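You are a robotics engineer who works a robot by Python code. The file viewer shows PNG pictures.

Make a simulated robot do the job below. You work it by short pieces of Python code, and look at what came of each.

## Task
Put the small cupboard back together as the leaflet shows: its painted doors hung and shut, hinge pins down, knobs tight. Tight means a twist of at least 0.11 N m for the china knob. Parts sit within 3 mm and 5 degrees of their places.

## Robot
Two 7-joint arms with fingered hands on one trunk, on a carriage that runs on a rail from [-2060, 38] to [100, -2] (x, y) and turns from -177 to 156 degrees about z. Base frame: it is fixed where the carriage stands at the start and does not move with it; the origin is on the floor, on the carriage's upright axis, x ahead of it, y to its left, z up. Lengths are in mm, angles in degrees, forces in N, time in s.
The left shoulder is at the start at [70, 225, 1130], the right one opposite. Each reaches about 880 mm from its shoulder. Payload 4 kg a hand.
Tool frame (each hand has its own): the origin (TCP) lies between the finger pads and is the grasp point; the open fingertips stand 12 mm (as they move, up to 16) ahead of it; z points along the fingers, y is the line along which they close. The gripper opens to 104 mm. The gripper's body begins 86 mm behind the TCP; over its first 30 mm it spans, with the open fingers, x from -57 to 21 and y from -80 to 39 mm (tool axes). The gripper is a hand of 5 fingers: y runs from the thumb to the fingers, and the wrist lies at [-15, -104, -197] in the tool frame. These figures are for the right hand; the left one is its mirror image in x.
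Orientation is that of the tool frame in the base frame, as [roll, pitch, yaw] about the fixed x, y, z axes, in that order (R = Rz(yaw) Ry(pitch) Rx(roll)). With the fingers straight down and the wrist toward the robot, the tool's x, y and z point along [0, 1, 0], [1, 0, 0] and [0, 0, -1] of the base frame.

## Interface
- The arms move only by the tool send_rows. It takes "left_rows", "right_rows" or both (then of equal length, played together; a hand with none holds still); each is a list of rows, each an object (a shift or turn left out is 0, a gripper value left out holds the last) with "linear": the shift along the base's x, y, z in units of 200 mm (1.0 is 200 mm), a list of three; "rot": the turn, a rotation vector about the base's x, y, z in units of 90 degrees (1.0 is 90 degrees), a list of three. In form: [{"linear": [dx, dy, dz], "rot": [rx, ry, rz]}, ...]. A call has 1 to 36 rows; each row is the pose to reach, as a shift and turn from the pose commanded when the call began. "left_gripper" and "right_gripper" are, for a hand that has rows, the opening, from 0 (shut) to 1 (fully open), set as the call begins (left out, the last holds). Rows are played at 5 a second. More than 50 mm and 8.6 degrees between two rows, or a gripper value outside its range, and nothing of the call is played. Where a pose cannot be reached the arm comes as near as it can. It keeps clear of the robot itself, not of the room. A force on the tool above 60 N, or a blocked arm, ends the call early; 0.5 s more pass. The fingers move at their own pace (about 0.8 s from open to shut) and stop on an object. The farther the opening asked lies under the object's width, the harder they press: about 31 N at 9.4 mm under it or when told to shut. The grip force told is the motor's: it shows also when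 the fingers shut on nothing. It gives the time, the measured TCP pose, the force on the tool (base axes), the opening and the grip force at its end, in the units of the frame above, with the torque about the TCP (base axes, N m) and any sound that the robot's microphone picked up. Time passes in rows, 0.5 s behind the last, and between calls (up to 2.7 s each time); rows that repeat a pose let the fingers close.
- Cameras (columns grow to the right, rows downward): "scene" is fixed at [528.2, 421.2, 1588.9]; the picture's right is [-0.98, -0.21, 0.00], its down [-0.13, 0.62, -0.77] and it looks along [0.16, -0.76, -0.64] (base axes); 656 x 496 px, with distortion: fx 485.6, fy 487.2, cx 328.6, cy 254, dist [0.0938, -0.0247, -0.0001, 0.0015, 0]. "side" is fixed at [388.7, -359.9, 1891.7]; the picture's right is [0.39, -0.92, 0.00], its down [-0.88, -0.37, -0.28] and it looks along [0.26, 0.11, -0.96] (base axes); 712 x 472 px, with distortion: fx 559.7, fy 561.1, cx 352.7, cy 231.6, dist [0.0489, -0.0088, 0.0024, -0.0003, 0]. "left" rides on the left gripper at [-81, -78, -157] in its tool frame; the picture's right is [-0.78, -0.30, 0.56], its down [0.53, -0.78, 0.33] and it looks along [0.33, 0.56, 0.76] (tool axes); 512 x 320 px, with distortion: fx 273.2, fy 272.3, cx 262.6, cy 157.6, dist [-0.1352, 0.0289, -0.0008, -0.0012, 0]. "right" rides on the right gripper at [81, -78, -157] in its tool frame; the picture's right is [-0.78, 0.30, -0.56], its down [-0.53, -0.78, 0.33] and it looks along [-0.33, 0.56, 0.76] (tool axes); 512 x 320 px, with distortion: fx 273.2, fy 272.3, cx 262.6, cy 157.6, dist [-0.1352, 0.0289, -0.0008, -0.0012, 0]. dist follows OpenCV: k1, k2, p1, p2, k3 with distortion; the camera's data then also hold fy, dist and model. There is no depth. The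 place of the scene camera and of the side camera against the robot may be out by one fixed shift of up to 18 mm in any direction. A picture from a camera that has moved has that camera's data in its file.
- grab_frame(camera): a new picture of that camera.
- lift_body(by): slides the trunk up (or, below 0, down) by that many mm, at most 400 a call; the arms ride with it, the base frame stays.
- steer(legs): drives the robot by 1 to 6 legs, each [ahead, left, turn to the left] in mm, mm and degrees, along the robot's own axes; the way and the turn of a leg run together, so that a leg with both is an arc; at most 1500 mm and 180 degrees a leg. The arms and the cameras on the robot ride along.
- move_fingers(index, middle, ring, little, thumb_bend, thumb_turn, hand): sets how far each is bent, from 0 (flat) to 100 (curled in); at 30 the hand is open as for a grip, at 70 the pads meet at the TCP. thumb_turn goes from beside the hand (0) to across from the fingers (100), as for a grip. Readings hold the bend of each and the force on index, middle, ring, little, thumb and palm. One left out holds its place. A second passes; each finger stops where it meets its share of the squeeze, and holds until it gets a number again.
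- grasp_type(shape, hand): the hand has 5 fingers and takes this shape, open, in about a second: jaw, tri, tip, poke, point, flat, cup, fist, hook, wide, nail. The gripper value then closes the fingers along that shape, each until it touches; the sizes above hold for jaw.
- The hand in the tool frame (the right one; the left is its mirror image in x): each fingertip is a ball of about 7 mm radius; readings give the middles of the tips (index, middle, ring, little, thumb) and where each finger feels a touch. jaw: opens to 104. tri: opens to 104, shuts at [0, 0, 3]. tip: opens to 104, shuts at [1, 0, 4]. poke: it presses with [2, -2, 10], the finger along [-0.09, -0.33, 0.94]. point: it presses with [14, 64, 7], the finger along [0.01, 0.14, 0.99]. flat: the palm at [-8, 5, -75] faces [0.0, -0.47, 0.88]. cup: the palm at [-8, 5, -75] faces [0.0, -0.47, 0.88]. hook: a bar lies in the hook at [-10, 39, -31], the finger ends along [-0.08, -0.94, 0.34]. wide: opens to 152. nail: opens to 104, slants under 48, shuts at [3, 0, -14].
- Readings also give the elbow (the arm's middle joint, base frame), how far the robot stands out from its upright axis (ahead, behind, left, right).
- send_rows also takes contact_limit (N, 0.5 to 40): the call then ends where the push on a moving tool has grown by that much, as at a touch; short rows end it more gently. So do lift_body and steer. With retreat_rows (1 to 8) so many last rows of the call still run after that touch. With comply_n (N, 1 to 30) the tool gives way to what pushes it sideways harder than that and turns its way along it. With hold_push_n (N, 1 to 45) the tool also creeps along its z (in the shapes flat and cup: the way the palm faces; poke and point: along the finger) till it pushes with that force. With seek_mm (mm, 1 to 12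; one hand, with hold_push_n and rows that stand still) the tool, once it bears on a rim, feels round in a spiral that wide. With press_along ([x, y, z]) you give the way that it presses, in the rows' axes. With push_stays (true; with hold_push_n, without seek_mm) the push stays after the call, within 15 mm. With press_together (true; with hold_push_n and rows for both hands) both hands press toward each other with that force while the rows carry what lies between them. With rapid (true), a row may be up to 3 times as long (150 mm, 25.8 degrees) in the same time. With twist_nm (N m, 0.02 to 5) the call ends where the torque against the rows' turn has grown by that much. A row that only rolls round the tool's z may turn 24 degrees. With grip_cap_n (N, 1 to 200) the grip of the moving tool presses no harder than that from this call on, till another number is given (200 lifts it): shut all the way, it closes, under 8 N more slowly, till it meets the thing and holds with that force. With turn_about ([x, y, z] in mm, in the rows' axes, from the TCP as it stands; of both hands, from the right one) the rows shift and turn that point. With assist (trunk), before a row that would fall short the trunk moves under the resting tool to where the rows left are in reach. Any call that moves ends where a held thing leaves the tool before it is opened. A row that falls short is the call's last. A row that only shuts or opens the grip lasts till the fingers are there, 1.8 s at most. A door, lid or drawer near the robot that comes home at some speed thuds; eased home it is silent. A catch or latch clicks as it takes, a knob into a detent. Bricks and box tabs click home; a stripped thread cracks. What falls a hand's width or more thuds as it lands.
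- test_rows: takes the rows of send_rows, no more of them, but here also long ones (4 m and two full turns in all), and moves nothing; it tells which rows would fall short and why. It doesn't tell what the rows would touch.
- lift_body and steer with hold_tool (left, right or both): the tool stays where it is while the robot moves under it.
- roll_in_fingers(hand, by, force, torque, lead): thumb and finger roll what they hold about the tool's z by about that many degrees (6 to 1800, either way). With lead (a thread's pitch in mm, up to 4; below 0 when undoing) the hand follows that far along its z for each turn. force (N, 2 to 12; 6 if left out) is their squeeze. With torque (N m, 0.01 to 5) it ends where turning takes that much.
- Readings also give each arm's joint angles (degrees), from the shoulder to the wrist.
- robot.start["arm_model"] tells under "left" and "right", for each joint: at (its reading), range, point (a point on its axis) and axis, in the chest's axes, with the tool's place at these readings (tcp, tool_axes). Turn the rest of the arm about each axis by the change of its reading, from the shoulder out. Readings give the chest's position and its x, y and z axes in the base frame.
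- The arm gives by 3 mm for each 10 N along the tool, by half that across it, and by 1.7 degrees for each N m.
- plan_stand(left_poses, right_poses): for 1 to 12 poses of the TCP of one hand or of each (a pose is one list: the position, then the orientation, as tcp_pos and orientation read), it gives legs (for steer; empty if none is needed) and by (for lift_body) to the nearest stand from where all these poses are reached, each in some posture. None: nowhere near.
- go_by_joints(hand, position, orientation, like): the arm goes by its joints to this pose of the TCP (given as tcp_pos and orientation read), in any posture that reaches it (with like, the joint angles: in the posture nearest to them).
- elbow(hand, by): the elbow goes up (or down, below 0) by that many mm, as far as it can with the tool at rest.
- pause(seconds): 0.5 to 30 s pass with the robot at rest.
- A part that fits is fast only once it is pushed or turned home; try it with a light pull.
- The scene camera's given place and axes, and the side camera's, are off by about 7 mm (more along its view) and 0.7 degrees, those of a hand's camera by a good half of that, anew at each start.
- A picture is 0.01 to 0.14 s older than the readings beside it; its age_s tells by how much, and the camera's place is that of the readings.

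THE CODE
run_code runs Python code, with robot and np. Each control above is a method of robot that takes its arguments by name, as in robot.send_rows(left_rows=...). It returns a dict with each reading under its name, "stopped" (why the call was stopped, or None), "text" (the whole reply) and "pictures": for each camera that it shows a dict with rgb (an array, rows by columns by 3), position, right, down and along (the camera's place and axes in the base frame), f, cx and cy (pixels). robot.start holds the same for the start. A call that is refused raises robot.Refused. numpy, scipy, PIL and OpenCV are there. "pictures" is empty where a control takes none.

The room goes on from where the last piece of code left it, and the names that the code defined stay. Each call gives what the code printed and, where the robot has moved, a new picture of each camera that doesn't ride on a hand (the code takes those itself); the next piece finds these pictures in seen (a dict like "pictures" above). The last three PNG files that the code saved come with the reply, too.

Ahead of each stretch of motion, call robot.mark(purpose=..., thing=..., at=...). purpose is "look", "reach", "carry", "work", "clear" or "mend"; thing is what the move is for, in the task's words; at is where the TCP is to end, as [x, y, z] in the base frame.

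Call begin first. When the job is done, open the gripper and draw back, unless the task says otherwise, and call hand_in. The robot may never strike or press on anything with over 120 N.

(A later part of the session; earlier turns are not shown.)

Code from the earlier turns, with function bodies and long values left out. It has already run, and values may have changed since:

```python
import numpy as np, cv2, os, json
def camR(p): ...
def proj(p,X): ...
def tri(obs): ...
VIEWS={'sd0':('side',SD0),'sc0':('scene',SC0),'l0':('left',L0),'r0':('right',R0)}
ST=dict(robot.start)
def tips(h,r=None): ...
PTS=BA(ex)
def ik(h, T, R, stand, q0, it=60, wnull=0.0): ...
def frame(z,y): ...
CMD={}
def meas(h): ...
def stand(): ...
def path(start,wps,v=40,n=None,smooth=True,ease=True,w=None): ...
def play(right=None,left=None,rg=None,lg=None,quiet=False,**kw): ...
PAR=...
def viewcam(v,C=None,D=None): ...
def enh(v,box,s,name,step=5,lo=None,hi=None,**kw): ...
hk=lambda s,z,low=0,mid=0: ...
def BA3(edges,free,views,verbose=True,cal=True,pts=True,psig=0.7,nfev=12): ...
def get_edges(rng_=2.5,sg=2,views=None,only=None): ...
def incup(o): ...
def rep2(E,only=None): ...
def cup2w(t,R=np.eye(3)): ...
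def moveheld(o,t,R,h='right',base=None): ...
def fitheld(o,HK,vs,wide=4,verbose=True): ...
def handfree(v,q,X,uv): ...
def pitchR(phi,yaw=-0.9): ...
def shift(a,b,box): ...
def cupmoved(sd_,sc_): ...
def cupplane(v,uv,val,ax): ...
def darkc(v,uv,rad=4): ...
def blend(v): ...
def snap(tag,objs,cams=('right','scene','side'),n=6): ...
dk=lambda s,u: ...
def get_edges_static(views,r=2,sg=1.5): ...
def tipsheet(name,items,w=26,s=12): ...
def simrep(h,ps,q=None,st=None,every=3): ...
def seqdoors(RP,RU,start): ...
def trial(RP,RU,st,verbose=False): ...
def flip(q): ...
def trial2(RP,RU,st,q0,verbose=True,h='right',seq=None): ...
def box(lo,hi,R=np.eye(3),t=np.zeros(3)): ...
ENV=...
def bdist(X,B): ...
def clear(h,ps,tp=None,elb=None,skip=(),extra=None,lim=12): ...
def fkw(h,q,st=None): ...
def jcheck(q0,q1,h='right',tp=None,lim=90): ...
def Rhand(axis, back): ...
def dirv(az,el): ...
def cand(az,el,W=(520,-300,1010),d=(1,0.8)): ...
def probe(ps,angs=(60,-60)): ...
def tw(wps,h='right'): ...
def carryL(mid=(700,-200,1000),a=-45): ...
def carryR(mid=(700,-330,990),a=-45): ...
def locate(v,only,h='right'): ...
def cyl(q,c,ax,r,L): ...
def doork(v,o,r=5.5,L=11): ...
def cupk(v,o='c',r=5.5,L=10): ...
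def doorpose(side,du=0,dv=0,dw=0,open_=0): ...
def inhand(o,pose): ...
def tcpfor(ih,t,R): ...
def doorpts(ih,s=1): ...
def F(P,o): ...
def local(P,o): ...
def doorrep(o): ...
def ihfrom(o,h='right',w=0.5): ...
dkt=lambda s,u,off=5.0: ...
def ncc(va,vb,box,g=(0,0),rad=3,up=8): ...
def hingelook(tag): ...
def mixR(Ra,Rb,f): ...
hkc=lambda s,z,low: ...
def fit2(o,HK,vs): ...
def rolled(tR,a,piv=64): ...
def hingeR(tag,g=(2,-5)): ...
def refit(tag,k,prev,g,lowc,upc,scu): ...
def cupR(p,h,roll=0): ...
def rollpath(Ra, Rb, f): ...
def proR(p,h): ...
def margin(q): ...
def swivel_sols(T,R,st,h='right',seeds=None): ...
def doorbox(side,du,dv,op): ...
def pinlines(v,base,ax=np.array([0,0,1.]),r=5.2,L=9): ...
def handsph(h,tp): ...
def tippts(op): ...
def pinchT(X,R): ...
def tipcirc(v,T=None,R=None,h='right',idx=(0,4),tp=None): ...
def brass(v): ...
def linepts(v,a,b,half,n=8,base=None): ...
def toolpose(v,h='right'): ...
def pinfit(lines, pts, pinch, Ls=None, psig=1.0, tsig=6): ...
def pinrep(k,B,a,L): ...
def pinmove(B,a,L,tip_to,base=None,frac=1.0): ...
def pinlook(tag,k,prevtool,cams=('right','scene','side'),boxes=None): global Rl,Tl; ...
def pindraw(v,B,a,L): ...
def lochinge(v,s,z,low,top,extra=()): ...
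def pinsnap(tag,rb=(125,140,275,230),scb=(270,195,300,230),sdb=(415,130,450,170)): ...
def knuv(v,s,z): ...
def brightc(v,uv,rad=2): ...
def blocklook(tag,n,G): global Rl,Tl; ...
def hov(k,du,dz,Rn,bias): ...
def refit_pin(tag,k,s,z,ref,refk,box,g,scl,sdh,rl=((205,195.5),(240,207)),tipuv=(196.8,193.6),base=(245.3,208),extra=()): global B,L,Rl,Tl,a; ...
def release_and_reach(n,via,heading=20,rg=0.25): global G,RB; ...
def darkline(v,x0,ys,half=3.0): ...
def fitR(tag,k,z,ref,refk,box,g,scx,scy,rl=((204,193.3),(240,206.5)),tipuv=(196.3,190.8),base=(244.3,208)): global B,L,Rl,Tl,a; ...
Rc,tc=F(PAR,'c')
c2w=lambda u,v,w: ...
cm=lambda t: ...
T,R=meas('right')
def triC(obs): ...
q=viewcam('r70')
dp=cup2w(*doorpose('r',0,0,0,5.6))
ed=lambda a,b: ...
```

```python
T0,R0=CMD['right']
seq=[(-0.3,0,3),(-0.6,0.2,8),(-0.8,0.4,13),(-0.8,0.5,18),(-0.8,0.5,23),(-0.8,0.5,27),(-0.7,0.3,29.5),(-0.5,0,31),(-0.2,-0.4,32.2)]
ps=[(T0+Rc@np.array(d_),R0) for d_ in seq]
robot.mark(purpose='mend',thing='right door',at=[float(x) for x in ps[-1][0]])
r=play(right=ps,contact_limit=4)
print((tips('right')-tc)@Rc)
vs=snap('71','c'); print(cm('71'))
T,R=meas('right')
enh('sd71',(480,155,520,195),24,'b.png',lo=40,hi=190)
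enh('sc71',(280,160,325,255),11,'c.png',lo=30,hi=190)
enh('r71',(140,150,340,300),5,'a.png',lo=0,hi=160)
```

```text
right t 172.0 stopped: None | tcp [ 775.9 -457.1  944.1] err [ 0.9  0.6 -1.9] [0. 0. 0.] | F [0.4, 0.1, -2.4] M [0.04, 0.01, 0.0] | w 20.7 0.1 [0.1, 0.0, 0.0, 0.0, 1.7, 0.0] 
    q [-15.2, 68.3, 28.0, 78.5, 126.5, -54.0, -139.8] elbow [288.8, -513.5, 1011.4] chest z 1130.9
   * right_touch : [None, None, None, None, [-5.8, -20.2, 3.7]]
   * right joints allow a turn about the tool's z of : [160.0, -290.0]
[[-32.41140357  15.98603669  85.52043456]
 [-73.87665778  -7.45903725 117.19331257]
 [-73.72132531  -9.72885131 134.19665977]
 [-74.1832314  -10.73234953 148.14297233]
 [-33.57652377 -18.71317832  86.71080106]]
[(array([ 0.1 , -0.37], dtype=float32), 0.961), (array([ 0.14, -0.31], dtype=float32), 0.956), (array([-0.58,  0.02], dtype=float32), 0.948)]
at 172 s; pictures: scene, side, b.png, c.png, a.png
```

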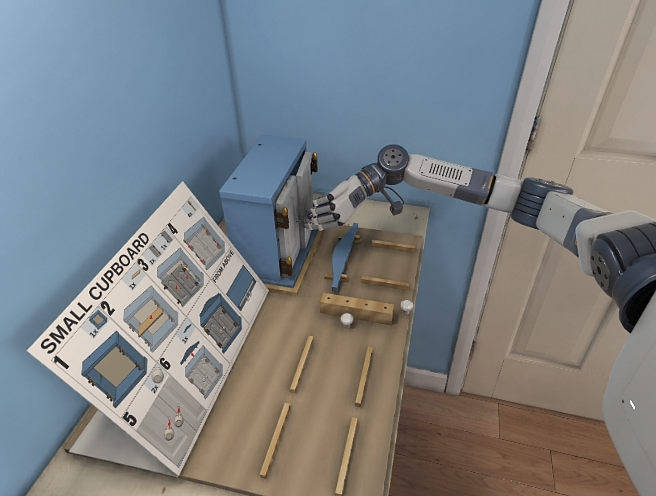

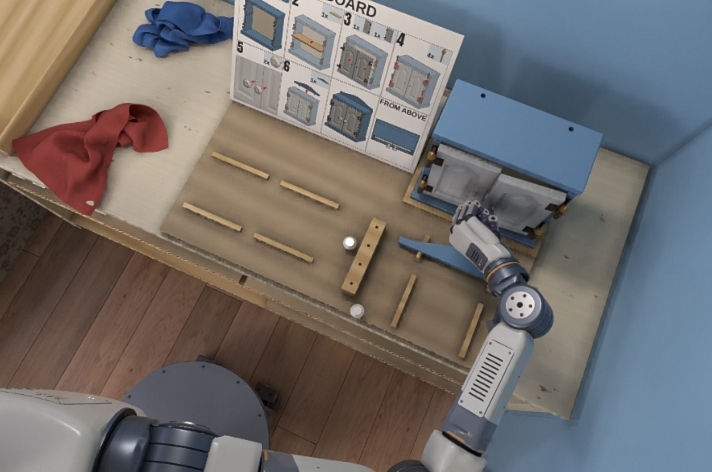

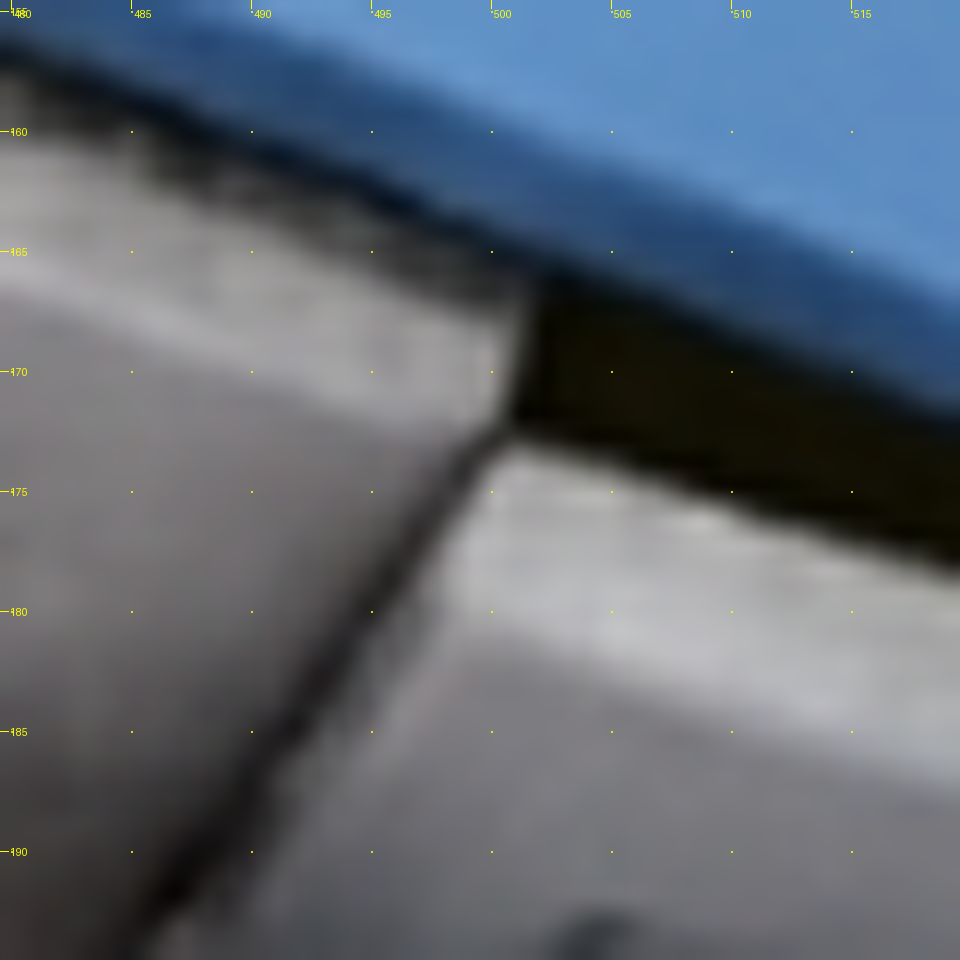

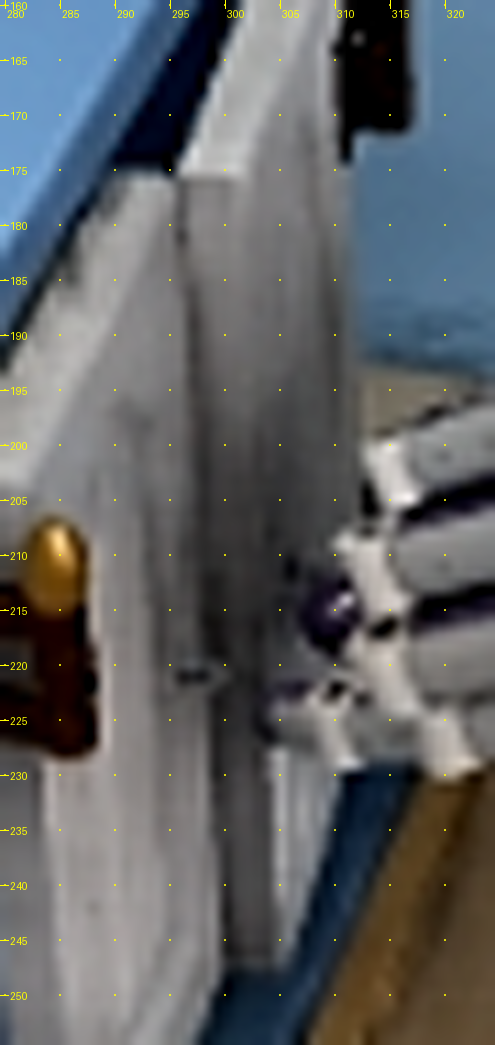

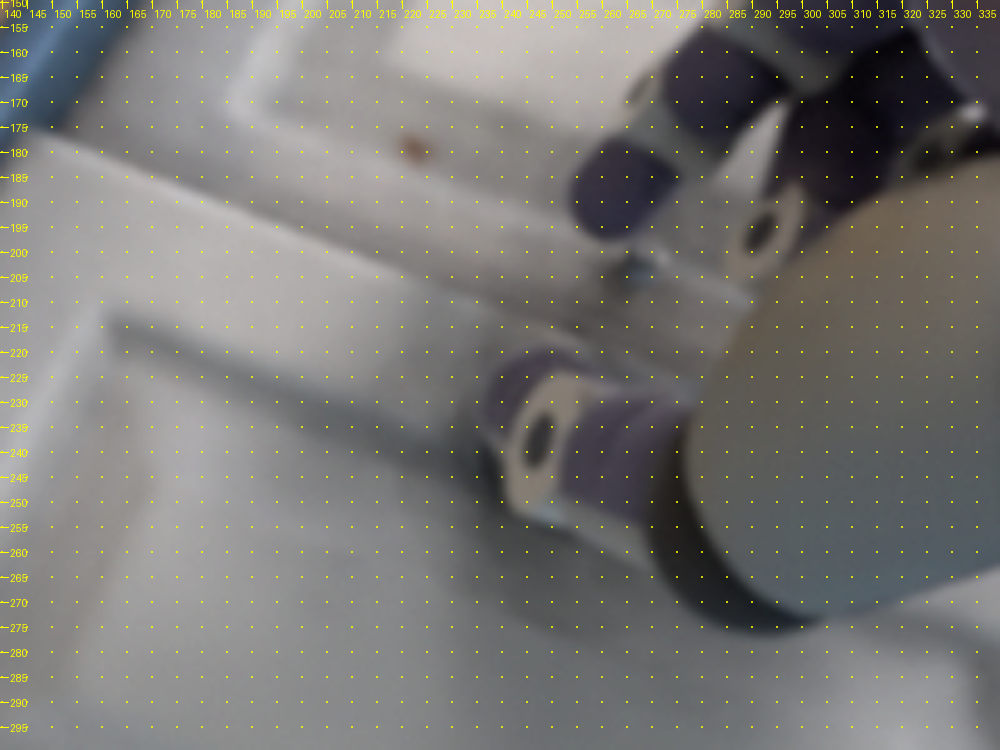

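```python
T0,R0=CMD['right']
seq=[(1,0,0),(2.5,0,0),(4,0,0),(5.5,0,-0.5),(7,0,-2),(8.5,0,-3.5),(10,0,-4.5),(11,0,-5),(12,0,-5),(13,0,-5),(13.8,0,-5)]
ps=[(T0+Rc@np.array(d_),R0) for d_ in seq]
robot.mark(purpose='work',thing='right door',at=[float(x) for x in ps[-1][0]])
r=play(right=ps,contact_limit=3)
print((tips('right')-tc)@Rc)
vs=snap('72','c'); print(cm('72'))
enh('sd72',(410,130,590,260),6,'b.png',lo=10,hi=200)
enh('sc72',(265,130,345,290),7,'c.png',lo=10,hi=200)
enh('r72',(100,100,340,300),4,'a.png',lo=0,hi=160)
```

```text
right t 173.1 stopped: stopped in row 3 (right hand): the force on the tool changed by as much as was asked; the commanded pose now lies on the row's line, as far along as the tool got | tcp [ 777.1 -457.2  943.8] err [-11.7   0.7   2.8] [0. 0. 0.] | F [-0.8, 0.5, -1.5] M [0.0, 0.01, 0.03] | w 19.1 0.0 [0.0, 0.0, 0.0, 0.1, 1.0, 0.0] 
    q [-14.7, 68.3, 27.6, 78.2, 126.5, -54.1, -139.9] elbow [293.3, -513.0, 1012.8] chest z 1130.9
   * right_touch : [None, None, None, None, [-8.1, -20.1, 7.5]]
   * right joints allow a turn about the tool's z of : [160.0, -290.0]
   * stopped in row 3 (right hand) : the force on the tool changed by as much as was asked; the commanded pose now lies on the row's line, as far along as the tool got
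[[-31.20979595  15.90768417  85.22043456]
 [-72.67505015  -7.53738977 116.89331257]
 [-72.51971769  -9.80720383 133.89665977]
 [-72.98162378 -10.81070206 147.84297233]
 [-29.63348336 -19.05243277  88.444634  ]]
[(array([ 0.11, -0.36], dtype=float32), 0.955), (array([ 0.16, -0.34], dtype=float32), 0.961), (array([-0.59,  0.  ], dtype=float32), 0.948)]
at 173 s; pictures: scene, side, b.png, c.png, a.png
```

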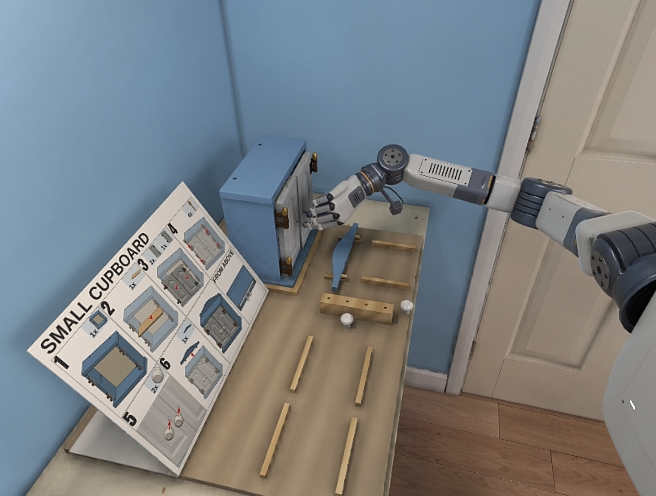

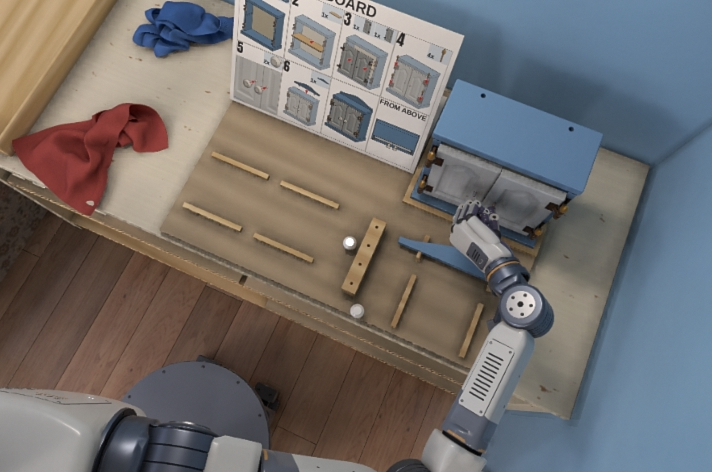

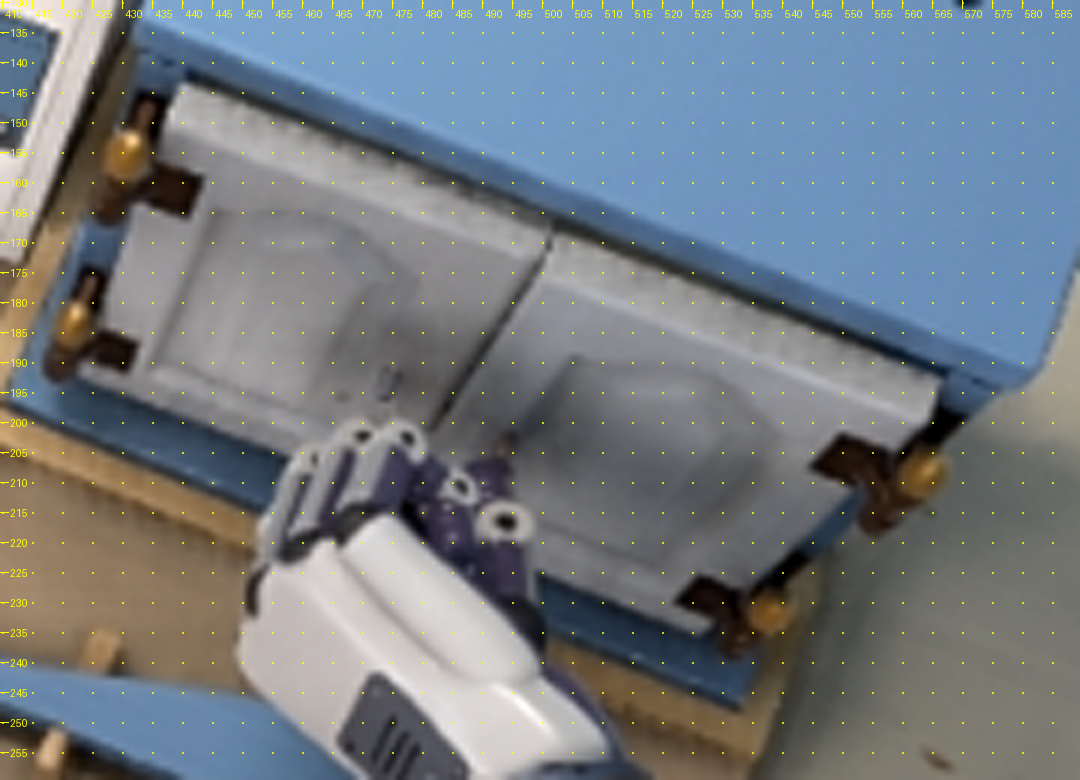

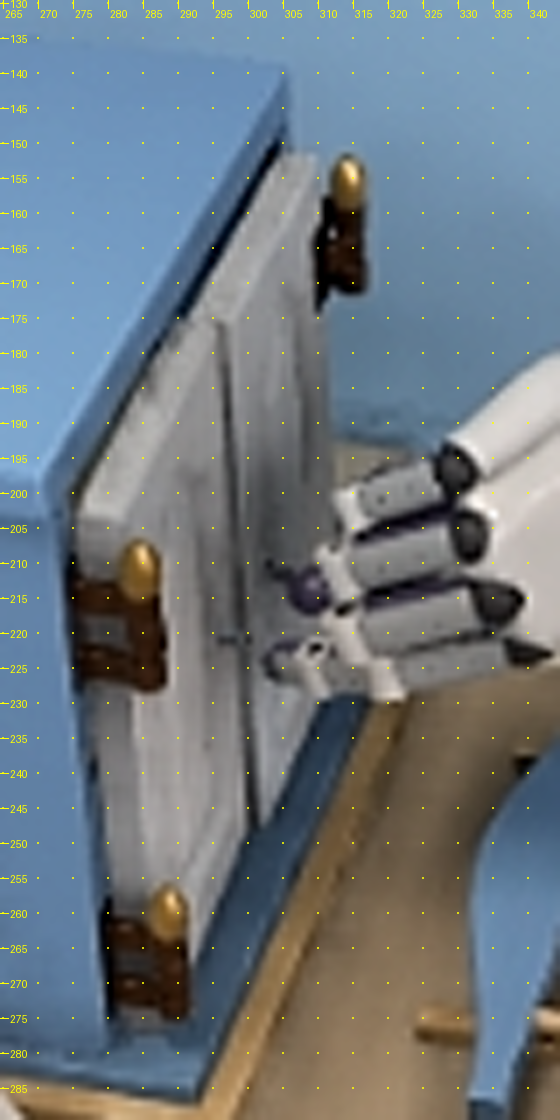

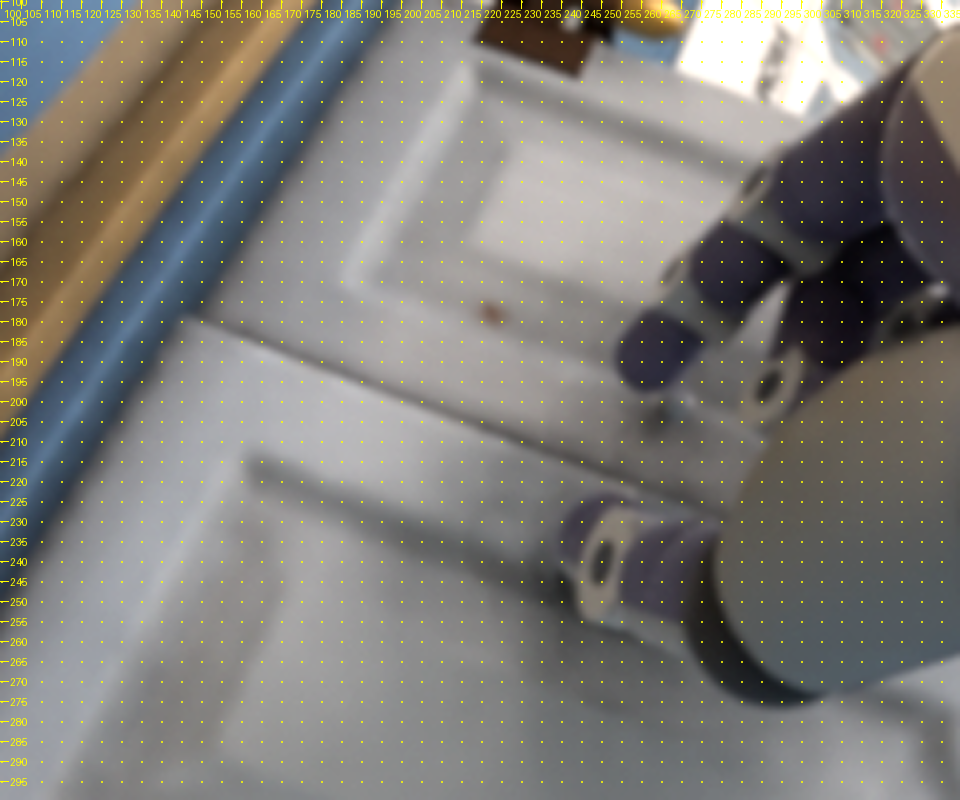

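```python
print(PTS['K1'],PTS['K2'])
cand=[]
for v in VIEWS:
    if not v.startswith('r'): continue
    try: q=viewcam(v)
    except Exception as e: continue
    for k in('K1','K2'):
        X=np.array(PTS[k]); c=(X-q['position'])@camR(q).T
        if c[2]>30:
            uv=proj(q,X)[0]
            if 20<uv[0]<492 and 20<uv[1]<300 and np.hypot(c[0],c[1])<1.3*c[2]:
                d=X-q['position']; cand.append((k,v,round(np.linalg.norm(d)),round(np.degrees(np.arcsin(-d[2]/np.linalg.norm(d)))),uv.round().tolist()))
for c in sorted(cand,key=lambda c:(c[0],c[2])): 
    if c[2]<330: print(c)
```

```text
[ 646.80219326 -255.01137074  857.73147228] [ 531.93628807 -319.18165436  857.28897218]
('K1', 'r64', 195, 4, [258.0, 119.0])
('K1', 'r63', 202, 6, [251.0, 127.0])
('K1', 'r56', 214, 4, [241.0, 162.0])
('K1', 'r57', 216, 4, [245.0, 164.0])
('K1', 'r55', 228, 5, [236.0, 168.0])
('K1', 'r49', 242, 3, [235.0, 193.0])
('K1', 'r48', 252, 4, [231.0, 195.0])
('K1', 'r37', 272, 3, [228.0, 217.0])
('K1', 'r38', 273, 3, [228.0, 218.0])
('K1', 'r36', 284, 5, [219.0, 219.0])
('K1', 'r2', 303, 51, [44.0, 66.0])
('K1', 'r35', 318, 16, [186.0, 218.0])
('K2', 'r56', 105, 9, [266.0, 23.0])
('K2', 'r57', 106, 8, [270.0, 29.0])
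('K2', 'r49', 115, 7, [237.0, 132.0])
('K2', 'r55', 115, 9, [252.0, 52.0])
('K2', 'r48', 124, 8, [229.0, 142.0])
('K2', 'r37', 142, 6, [222.0, 190.0])
('K2', 'r38', 142, 6, [222.0, 194.0])
('K2', 'r36', 154, 9, [207.0, 194.0])
('K2', 'r35', 195, 27, [137.0, 191.0])
at 173 s; pictures: none, as the robot has not moved
```

```python
enh('r48',(189,102,269,182),11,'a.png',lo=0,hi=230)
enh('r35',(107,161,167,221),14,'b.png',lo=0,hi=230)
enh('r63',(221,97,281,157),14,'c.png',lo=0,hi=230)
```

```text
at 173 s; pictures: a.png, b.png, c.png
```

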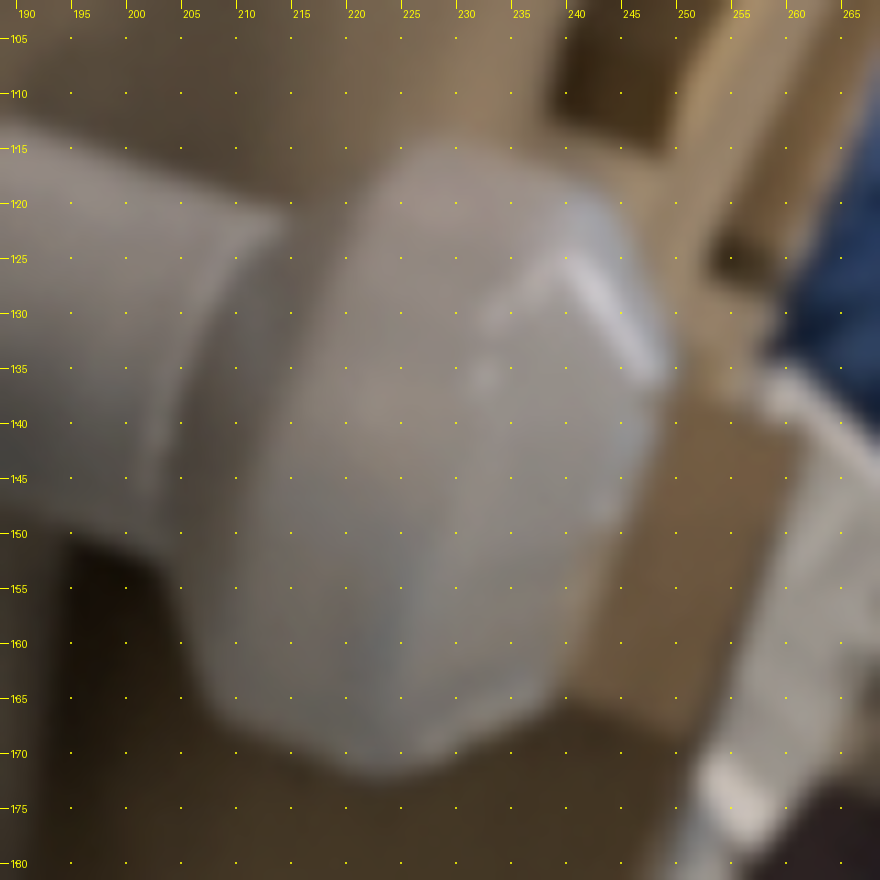

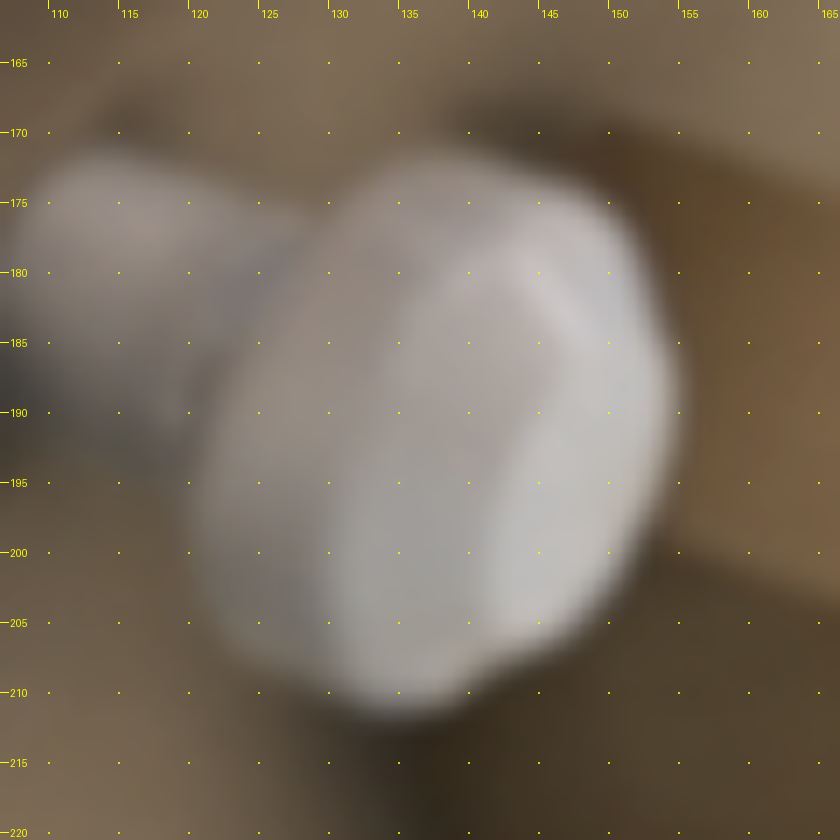

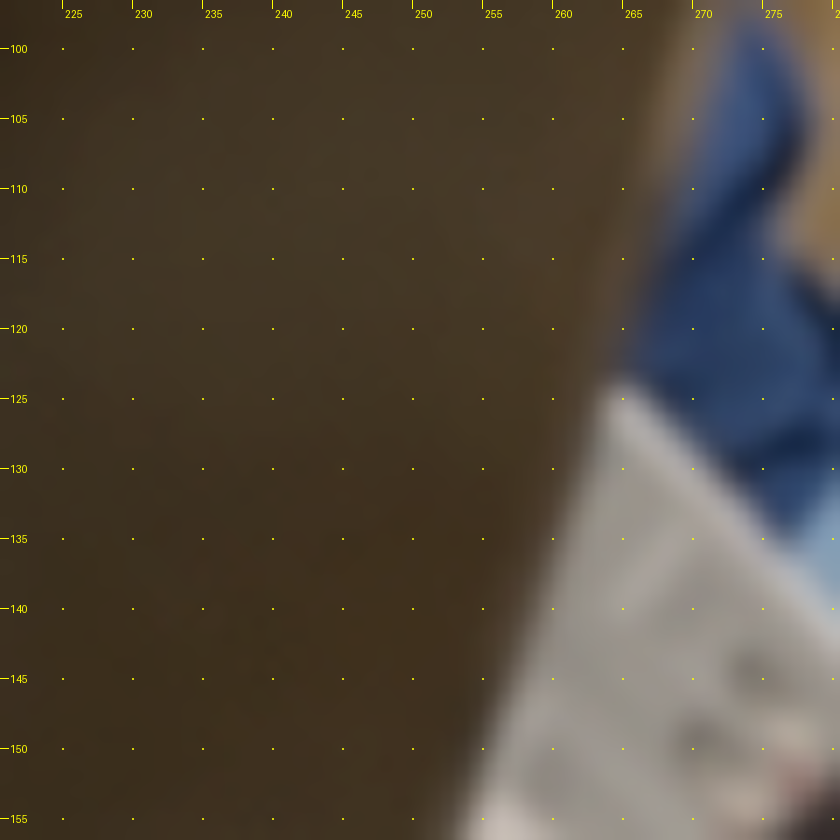

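```python
from scipy.spatial import ConvexHull
KP=dict(rs=7.2,hs=14.0,rh=12.6,h1=17.5,h2=24,rt=8.5,h3=29)
def kring(B,a,r,h,n=48):
    e1=np.cross(a,[0.3,0.5,0.81]); e1/=np.linalg.norm(e1); e2=np.cross(a,e1); t=np.linspace(0,2*np.pi,n+1)
    return B+a*h+r*(np.cos(t)[:,None]*e1+np.sin(t)[:,None]*e2)
def khull(q,B,a,rings):
    P=np.vstack([proj(q,kring(B,a,r,h)) for r,h in rings]); H=ConvexHull(P); return P[np.r_[H.vertices,H.vertices[0]]]
def kdraw(v,B,a,K=None,rings=True):
    K=K or KP; q=viewcam(v)
    out=[khull(q,B,a,[(K['rs'],0),(K['rs'],K['hs'])]),khull(q,B,a,[(K['rs'],K['hs']),(K['rh'],K['h1']),(K['rh'],K['h2']),(K['rt'],K['h3'])])]
    if rings: out+=[proj(q,kring(B,a,K['rh'],K['h1'])),proj(q,kring(B,a,K['rh'],K['h2'])),proj(q,kring(B,a,K['rt'],K['h3']))]
    return out
ez=np.array([0,0,1.]); B2=np.array([531.9,-319.2,835.3])
enh('r48',(165,97,265,182),10,'a.png',lo=0,hi=200,lines=kdraw('r48',B2,ez))
enh('r35',(97,161,167,221),14,'b.png',lo=0,hi=230,lines=kdraw('r35',B2,ez))
enh('r37',(170,150,255,230),11,'c.png',lo=0,hi=200,lines=kdraw('r37',B2,ez))
```

```text
at 173 s; pictures: a.png, b.png, c.png
```

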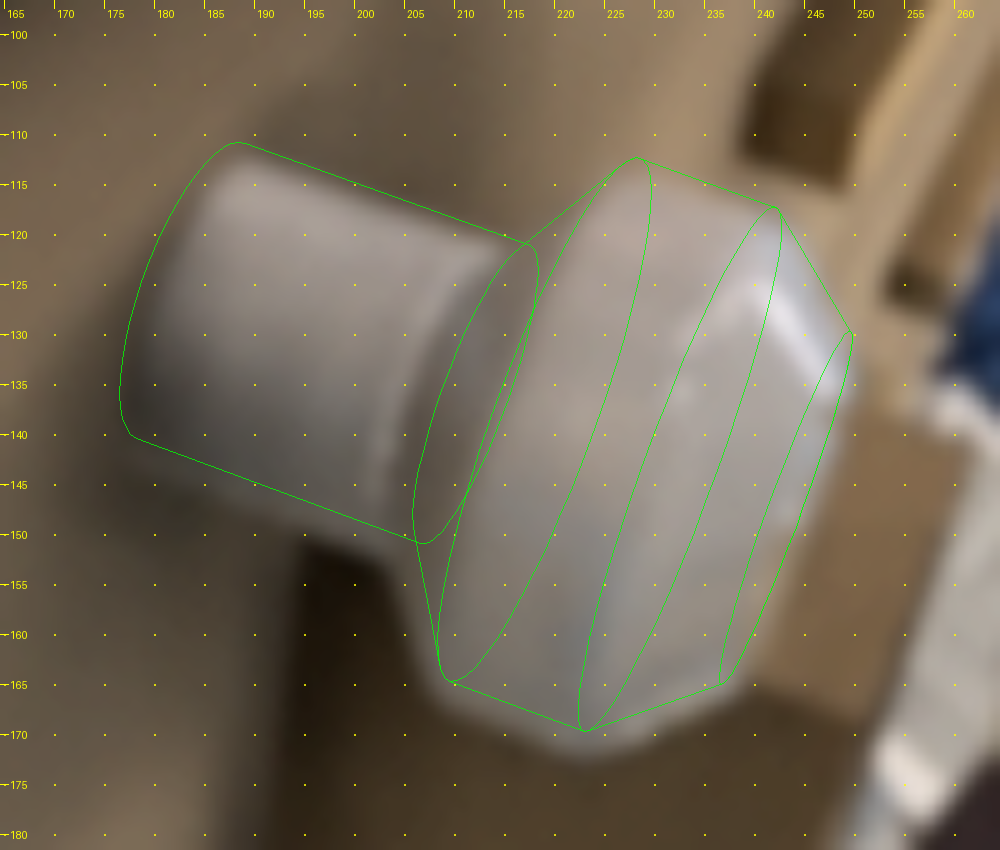

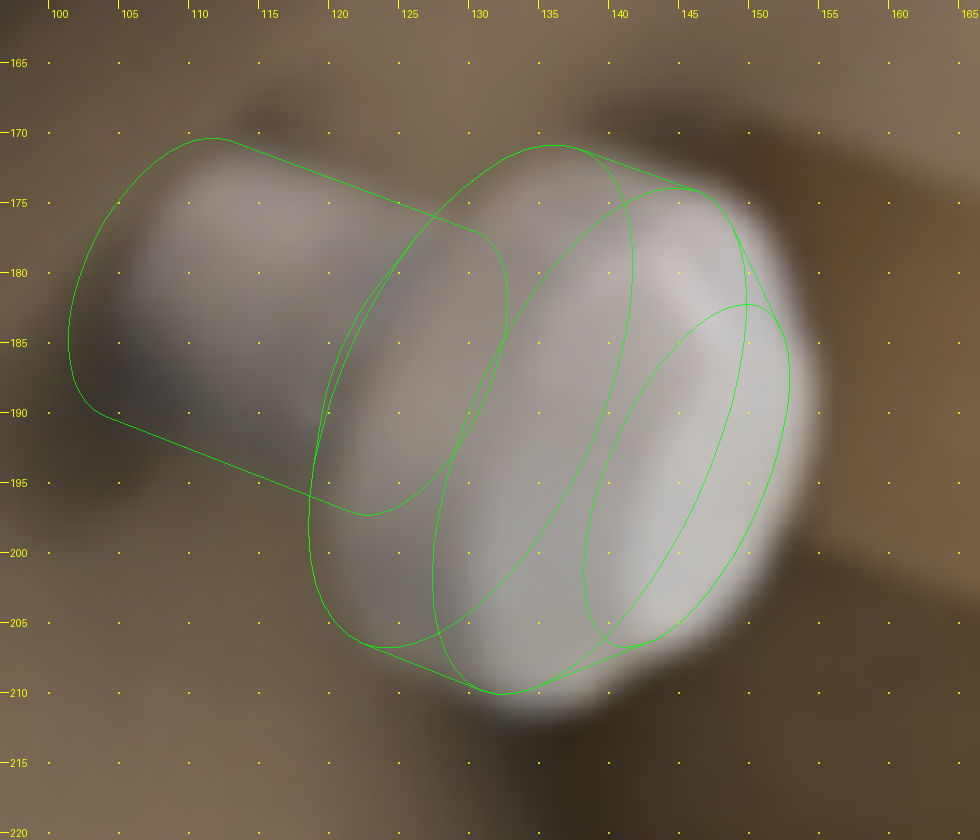

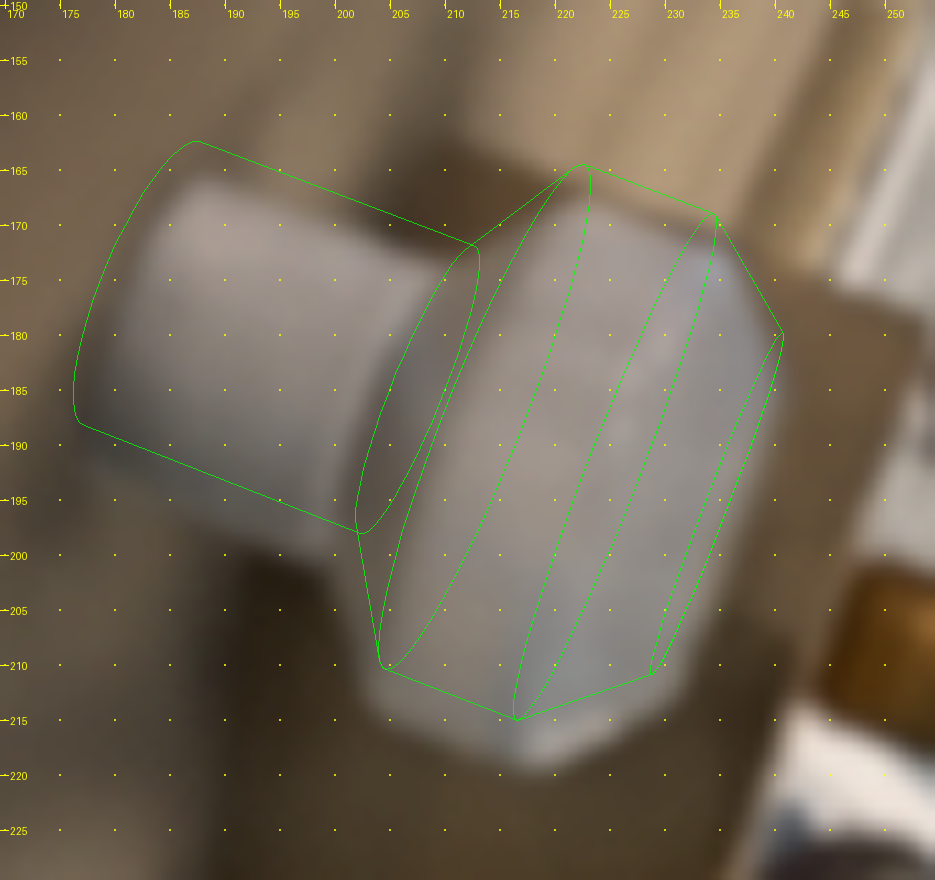

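```python
KP=dict(rs=7.2,hs=12.6,rh=12.8,h1=16.6,h2=23,rt=8.3,h3=28)
ENV['doorRs']=doorbox('r',0,0,0); ENV['doorL']=doorbox('l',0,0,0)
def downR(yaw): 
    a=np.radians(yaw); return frame(np.array([0,0,-1.]),np.array([np.cos(a),np.sin(a),0]))
def knobR(roll,head=0,pitch=0): return cupR(pitch,PAR['cyaw']+head,roll)
print(knobR(90).round(2))
st=stand(); print(st)
def rep(nm,T,R,st=st):
    S=swivel_sols(T,R,st)
    print(nm,[(round(m),q.round().astype(int).tolist(),e.round().astype(int).tolist()) for m,q,e in S[:2]])
for yaw in(20,0,-20,-160,180): rep(f'K1 {yaw}',np.array([647,-255,860.]),downR(yaw))
for yaw in(0,-30,-60,-90,-120): rep(f'K2 {yaw}',np.array([532,-319,860.]),downR(yaw))
for roll in(-30,0,30,60,90,120,150,180):
    rep(f'L {roll}',c2w(-40,20,96),knobR(roll))
for roll in(0,45,90,135): rep(f'R {roll}',c2w(-40,-20,96),knobR(roll))
```

```text
[[-0.02 -0.    1.  ]
 [-1.   -0.   -0.02]
 [ 0.   -1.    0.  ]]
(96.8, -4.4, 14.7, 1130.9)
K1 20 [(22, [-36, 93, 21, 122, 59, -45, 42], [336, -525, 1139]), (22, [-5, 81, -4, 122, 58, -55, 34], [322, -525, 1076])]
K1 0 [(18, [-37, 104, 16, 126, 46, -52, 79], [369, -506, 1188]), (18, [6, 73, -11, 126, 44, -73, 55], [332, -511, 1033])]
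K1 -20 [(17, [-41, 117, 16, 127, 47, -60, 109], [415, -463, 1240]), (17, [-41, 117, 16, 127, 47, -60, 109], [414, -463, 1239])]
K1 -160 [(7, [95, 53, -111, 82, -70, 108, 23], [500, -399, 1144]), (5, [93, 53, -108, 82, 108, -110, -157], [499, -401, 1137])]
K1 180 [(8, [89, 56, -102, 79, -65, 107, 38], [490, -413, 1125]), (5, [85, 56, -96, 79, 112, -110, -141], [489, -415, 1112])]
K2 0 [(2, [-39, 48, 41, 142, 45, -79, 33], [167, -490, 954]), (2, [-34, 44, 40, 142, 44, -83, 29], [169, -474, 929])]
K2 -30 []
K2 -60 [(3, [8, 84, -23, 141, 44, -108, 125], [330, -524, 1089]), (3, [8, 84, -23, 141, 44, -108, 125], [331, -524, 1090])]
K2 -90 [(4, [23, -19, 31, 132, -69, -107, 33], [333, -70, 838]), (4, [23, -19, 31, 132, -69, -107, 33], [333, -70, 838])]
K2 -120 [(1, [34, -22, 39, 122, -86, -111, 55], [377, -44, 874]), (1, [34, -22, 39, 122, -86, -111, 55], [377, -44, 874])]
L -30 [(44, [-6, 35, 12, 100, 110, 45, -19], [261, -399, 854]), (22, [13, -1, 44, 100, 107, 2, -52], [311, -189, 803])]
L 0 [(24, [3, 17, 25, 108, 140, 42, -42], [283, -301, 810]), (23, [14, 0, 39, 108, -30, -29, 107], [318, -192, 804])]
L 30 [(28, [10, 82, -30, 112, -1, -72, -144], [332, -522, 1080]), (24, [19, 1, 40, 112, -16, -54, 116], [348, -193, 815])]
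L 60 [(32, [-29, 83, 17, 112, 21, -57, -136], [305, -532, 1088]), (32, [-16, 104, -13, 112, 19, -49, -110], [344, -514, 1201])]
L 90 [(36, [-5, 111, -28, 108, 23, -20, -84], [329, -508, 1241]), (30, [-17, 63, 26, 108, -134, 55, 25], [275, -508, 986])]
L 120 [(43, [-14, 56, 33, 101, -107, 53, 20], [269, -490, 951]), (42, [17, 105, -46, 101, -22, 4, -24], [298, -528, 1203])]
L 150 [(51, [-7, 48, 37, 93, -86, 56, 19], [276, -458, 910]), (30, [-36, 69, 35, 93, -50, 30, 4], [253, -528, 1031])]
L 180 [(56, [-1, 39, 40, 86, -71, 59, 23], [289, -419, 875]), (37, [-29, 66, 26, 86, -12, 36, -10], [255, -520, 1008])]
R 0 [(28, [13, 5, 42, 105, -23, -29, 106], [320, -225, 805]), (22, [19, -1, 49, 105, -13, -26, 87], [343, -185, 813])]
R 45 [(35, [17, 94, -41, 109, 11, -56, -129], [319, -530, 1145]), (30, [23, 7, 47, 109, -4, -65, 118], [376, -220, 828])]
R 90 [(36, [-18, 61, 32, 104, -128, 54, 16], [267, -505, 977]), (32, [-6, 115, -33, 104, 7, -13, -67], [330, -500, 1260])]
R 135 [(53, [-10, 52, 38, 91, -91, 58, 12], [274, -477, 933]), (29, [-37, 69, 40, 91, -66, 36, 6], [252, -530, 1035])]
at 173 s; pictures: none, as the robot has not moved
```

```python
def chain(wps,st,q0,h='right',v=30):
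    q=np.array(q0,float); out=[]; prev=wps[0]
    for w in wps[1:]:
        for T,R in path(prev,[w],v=v,ease=False):
            q,e,P=ik(h,T,R,st,q,it=12,wnull=0.03); out.append((q.copy(),e,P))
        prev=w
    return out
q0=ST['right_joint angles']
for st in [(97,-4,14.7,1130.9),(0,-2,14.7,1130.9),(-40,-2,14.7,1130.9),(20,-2,0,1130.9)]:
    print('---',st)
    for yaw in(0,-20): rep(f'K1 {yaw}',np.array([647,-255,860.]),downR(yaw),st)
    for yaw in(0,-30,-60): rep(f'K2 {yaw}',np.array([532,-319,860.]),downR(yaw),st)
    for roll in(0,45,90,135): rep(f'L {roll}',c2w(-40,20,96),knobR(roll),st)
```

```text
--- (97, -4, 14.7, 1130.9)
K1 0 [(18, [-37, 103, 16, 126, 46, -52, 79], [369, -506, 1187]), (18, [5, 73, -11, 126, 44, -73, 55], [332, -511, 1033])]
K1 -20 [(17, [-41, 117, 16, 127, 47, -60, 109], [414, -463, 1239]), (17, [-41, 117, 16, 127, 47, -60, 109], [414, -464, 1239])]
K2 0 [(2, [-39, 48, 41, 142, 45, -79, 33], [167, -490, 954]), (2, [-34, 44, 40, 142, 44, -83, 29], [169, -473, 929])]
K2 -30 []
K2 -60 [(3, [7, 84, -23, 141, 44, -108, 125], [330, -524, 1090]), (3, [7, 84, -23, 141, 44, -107, 125], [330, -524, 1091])]
L 0 [(24, [3, 17, 25, 108, 140, 42, -42], [283, -301, 810]), (23, [14, 0, 39, 108, -30, -29, 107], [318, -192, 804])]
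L 45 [(31, [-1, 87, -18, 113, 10, -64, -135], [326, -527, 1105]), (31, [27, 89, -48, 113, 11, -64, -133], [330, -527, 1117])]
L 90 [(36, [-5, 111, -28, 108, 22, -20, -84], [330, -507, 1242]), (31, [-17, 63, 26, 108, -133, 55, 25], [275, -507, 986])]
L 135 [(47, [-11, 52, 35, 97, -96, 54, 19], [271, -475, 931]), (11, [-15, 56, 34, 97, 88, -49, -161], [264, -489, 950])]
--- (0, -2, 14.7, 1130.9)
K1 0 [(38, [30, 62, -26, 106, 44, -75, 42], [295, -464, 995]), (38, [32, 64, -30, 106, 45, -73, 44], [296, -469, 1008])]
K1 -20 [(30, [39, 62, -39, 107, 36, -85, 66], [317, -455, 1008]), (29, [39, 61, -38, 107, 36, -86, 66], [317, -454, 1005])]
K2 0 [(19, [-32, 72, 28, 125, 49, -67, 45], [172, -526, 1038]), (19, [-24, 66, 24, 125, 48, -72, 40], [168, -515, 1005])]
K2 -30 [(16, [-29, 96, 10, 128, 44, -73, 97], [246, -519, 1156]), (16, [-5, 78, -3, 128, 39, -86, 83], [222, -520, 1060])]
K2 -60 [(12, [25, -9, 30, 123, -46, -103, 18], [269, -119, 834]), (10, [28, -13, 33, 123, -49, -100, 15], [273, -98, 842])]
L 0 [(31, [23, 11, 30, 87, 133, 30, -50], [287, -236, 833]), (29, [17, 28, 11, 87, 135, 44, -27], [267, -334, 851])]
L 45 [(28, [57, 75, -69, 92, 14, -58, -144], [296, -491, 1079]), (25, [38, 2, 45, 92, -17, -55, 118], [347, -173, 874])]
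L 90 [(35, [22, 71, -16, 88, -129, 46, 26], [265, -496, 1031]), (29, [49, 81, -55, 88, 55, -36, -143], [269, -508, 1092])]
L 135 [(65, [15, 58, 10, 76, -92, 50, 13], [262, -465, 964]), (63, [68, 84, -82, 76, -33, 22, -11], [262, -513, 1112])]
--- (-40, -2, 14.7, 1130.9)
K1 0 [(47, [46, 64, -45, 97, 48, -68, 43], [284, -458, 1028]), (43, [39, 60, -34, 97, 45, -72, 39], [282, -448, 1001])]
K1 -20 [(32, [46, 58, -43, 97, 37, -83, 62], [300, -436, 1009]), (31, [44, 57, -40, 97, 35, -84, 61], [299, -432, 1000])]
K2 0 [(26, [-31, 86, 20, 118, 53, -56, 52], [178, -529, 1106]), (26, [-16, 78, 11, 118, 51, -62, 46], [170, -525, 1063])]
K2 -30 [(24, [-36, 110, 12, 120, 50, -62, 103], [249, -488, 1215]), (24, [12, 73, -16, 120, 38, -87, 77], [207, -504, 1032])]
K2 -60 [(14, [30, -7, 30, 115, -46, -101, 22], [253, -126, 845]), (11, [33, -12, 34, 115, -50, -97, 17], [258, -97, 857])]
L 0 [(35, [26, 23, 15, 76, 129, 37, -30], [267, -294, 858]), (30, [34, 7, 37, 76, 126, 21, -54], [292, -200, 861])]
L 45 [(26, [65, 69, -77, 82, 16, -55, -146], [287, -471, 1078]), (26, [45, 3, 47, 82, -22, -50, 117], [335, -169, 902])]
L 90 [(37, [37, 67, -28, 77, -127, 45, 21], [260, -475, 1028]), (30, [58, 7, 61, 77, -8, -75, 130], [379, -183, 960])]
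L 135 [(63, [29, 56, 0, 65, -92, 50, 8], [262, -447, 974]), (52, [81, 76, -95, 65, -26, 25, -17], [262, -492, 1113])]
--- (20, -2, 0, 1130.9)
K1 0 [(45, [65, 51, -68, 99, 48, -68, 49], [300, -479, 1040]), (39, [51, 45, -47, 99, 41, -76, 40], [293, -456, 982])]
K1 -20 [(29, [57, 43, -57, 99, 34, -86, 64], [313, -448, 999]), (27, [53, 41, -51, 99, 31, -88, 61], [310, -439, 980])]
K2 0 [(23, [17, 48, -11, 121, 39, -86, 29], [177, -478, 918]), (23, [16, 42, -6, 121, 36, -90, 24], [180, -452, 892])]
K2 -30 [(21, [41, 60, -45, 122, 34, -94, 76], [221, -513, 1000]), (20, [39, 58, -42, 122, 33, -95, 74], [220, -509, 991])]
K2 -60 [(10, [25, -13, 11, 116, -46, -105, 26], [248, -156, 838]), (9, [25, -11, 9, 116, -45, -106, 27], [247, -165, 835])]
L 0 [(26, [30, 3, 14, 79, 124, 30, -42], [278, -250, 848]), (12, [37, -11, 34, 79, -52, -16, 113], [304, -171, 872])]
L 45 [(24, [69, 54, -79, 85, 14, -59, -148], [292, -491, 1059]), (19, [39, -4, 26, 85, -21, -54, 129], [319, -213, 879])]
L 90 [(31, [79, 61, -86, 82, 55, -36, -141], [271, -513, 1096]), (31, [51, 53, -42, 82, -133, 50, 23], [266, -491, 1007])]
L 135 [(64, [41, 45, -16, 71, -98, 51, 13], [263, -465, 959]), (31, [95, 61, -116, 71, -12, 19, -24], [270, -516, 1138])]
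at 173 s; pictures: none, as the robot has not moved
```

```python
st=stand()
for yaw in(60,90,115): rep(f'K2 {yaw}',np.array([532,-319,860.]),downR(yaw),st)
def pr(out,k=3):
    for i,(q,e,P) in enumerate(out):
        if i%k==0 or i==len(out)-1: print('  ',i,q.round().astype(int).tolist(),round(e,1),P[3].round().astype(int).tolist())
K1=np.array([646.8,-255,860.]); K2=np.array([531.9,-319.2,860.])
for nm,K,yaw in(('K1',K1,20),('K2',K2,90)):
    print(nm)
    o=chain([CMD['right'],(CMD['right'][0]+[-50,0,0],CMD['right'][1]),(K+[0,0,60],downR(yaw)),(K,downR(yaw))],st,q0); pr(o,5)
    for roll in(120,):
        print(' to stud',roll)
        o2=chain([(K,downR(yaw)),(K+[0,0,60],downR(yaw)),(c2w(-70,20,96),knobR(roll)),(c2w(-40,20,96),knobR(roll))],st,o[-1][0]); pr(o2,3)
        print(tw([(CMD['right'][0]+[-50,0,0],CMD['right'][1]),(K+[0,0,60],downR(yaw)),(K,downR(yaw)),(K+[0,0,60],downR(yaw)),(c2w(-70,20,96),knobR(roll)),(c2w(-40,20,96),knobR(roll))]))
```

```text
K2 60 [(21, [-31, 51, 44, 123, 88, -83, -39], [200, -491, 948]), (21, [-31, 51, 44, 123, 88, -83, -39], [200, -491, 949])]
K2 90 [(30, [-33, 65, 37, 113, -74, 85, 113], [246, -523, 1013]), (29, [-31, 64, 36, 113, 105, -86, -67], [246, -519, 1004])]
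K2 115 [(34, [18, 97, -36, 107, 130, -73, -100], [314, -530, 1164]), (26, [-27, 78, 24, 107, -64, 89, 90], [294, -531, 1066])]
K1
   0 [-20, 64, 35, 83, 122, -56, -137] 0.0 [271, -513, 996]
   5 [-33, 61, 45, 109, 93, -45, -79] 0.0 [228, -516, 994]
   10 [-27, 69, 34, 122, 65, -56, -11] 0.0 [269, -524, 1024]
   15 [-16, 89, 10, 123, 65, -54, 35] 0.0 [326, -529, 1123]
   17 [-24, 97, 6, 122, 59, -41, 45] 0.0 [342, -521, 1164]
 to stud 120
   0 [-16, 95, 2, 123, 63, -46, 41] 0.0 [334, -525, 1154]
   3 [-2, 98, -5, 123, 69, -48, 32] 0.0 [328, -525, 1177]
   6 [-2, 103, -8, 124, 64, -44, 17] 0.0 [327, -520, 1201]
   9 [1, 107, -15, 124, 56, -38, 3] 0.0 [322, -516, 1225]
   12 [3, 111, -24, 124, 45, -30, -8] 0.0 [314, -512, 1244]
   15 [7, 112, -33, 122, 30, -22, -17] 0.0 [304, -512, 1250]
   18 [13, 112, -43, 117, 13, -12, -26] 0.0 [292, -518, 1243]
   21 [24, 109, -54, 110, -3, -2, -36] 0.0 [277, -528, 1221]
   24 [15, 105, -44, 101, -8, 4, -37] 0.0 [300, -527, 1208]
every row is in reach
K2
   0 [-20, 64, 35, 83, 122, -56, -137] 0.0 [271, -513, 996]
   5 [-34, 63, 52, 104, 106, -73, -96] 0.0 [233, -521, 1006]
   10 [-35, 69, 46, 114, 112, -89, -62] 0.0 [256, -529, 1035]
   13 [-34, 66, 37, 113, 106, -84, -67] 0.0 [245, -523, 1014]
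 to stud 120
   0 [-33, 66, 40, 113, 107, -87, -65] 0.0 [249, -524, 1016]
   3 [-29, 68, 44, 115, 107, -91, -66] 0.0 [262, -526, 1026]
   6 [-28, 68, 45, 116, 95, -88, -81] 0.0 [265, -525, 1026]
   9 [-27, 66, 45, 118, 84, -81, -99] 0.0 [257, -521, 1011]
   12 [-27, 61, 44, 116, 74, -71, -121] 0.0 [244, -512, 987]
   15 [-26, 57, 41, 110, 73, -56, -147] 0.0 [235, -502, 966]
   18 [-21, 62, 33, 101, 77, -46, -157] 0.0 [262, -508, 983]
every row is in reach
at 173 s; pictures: scene, side
```

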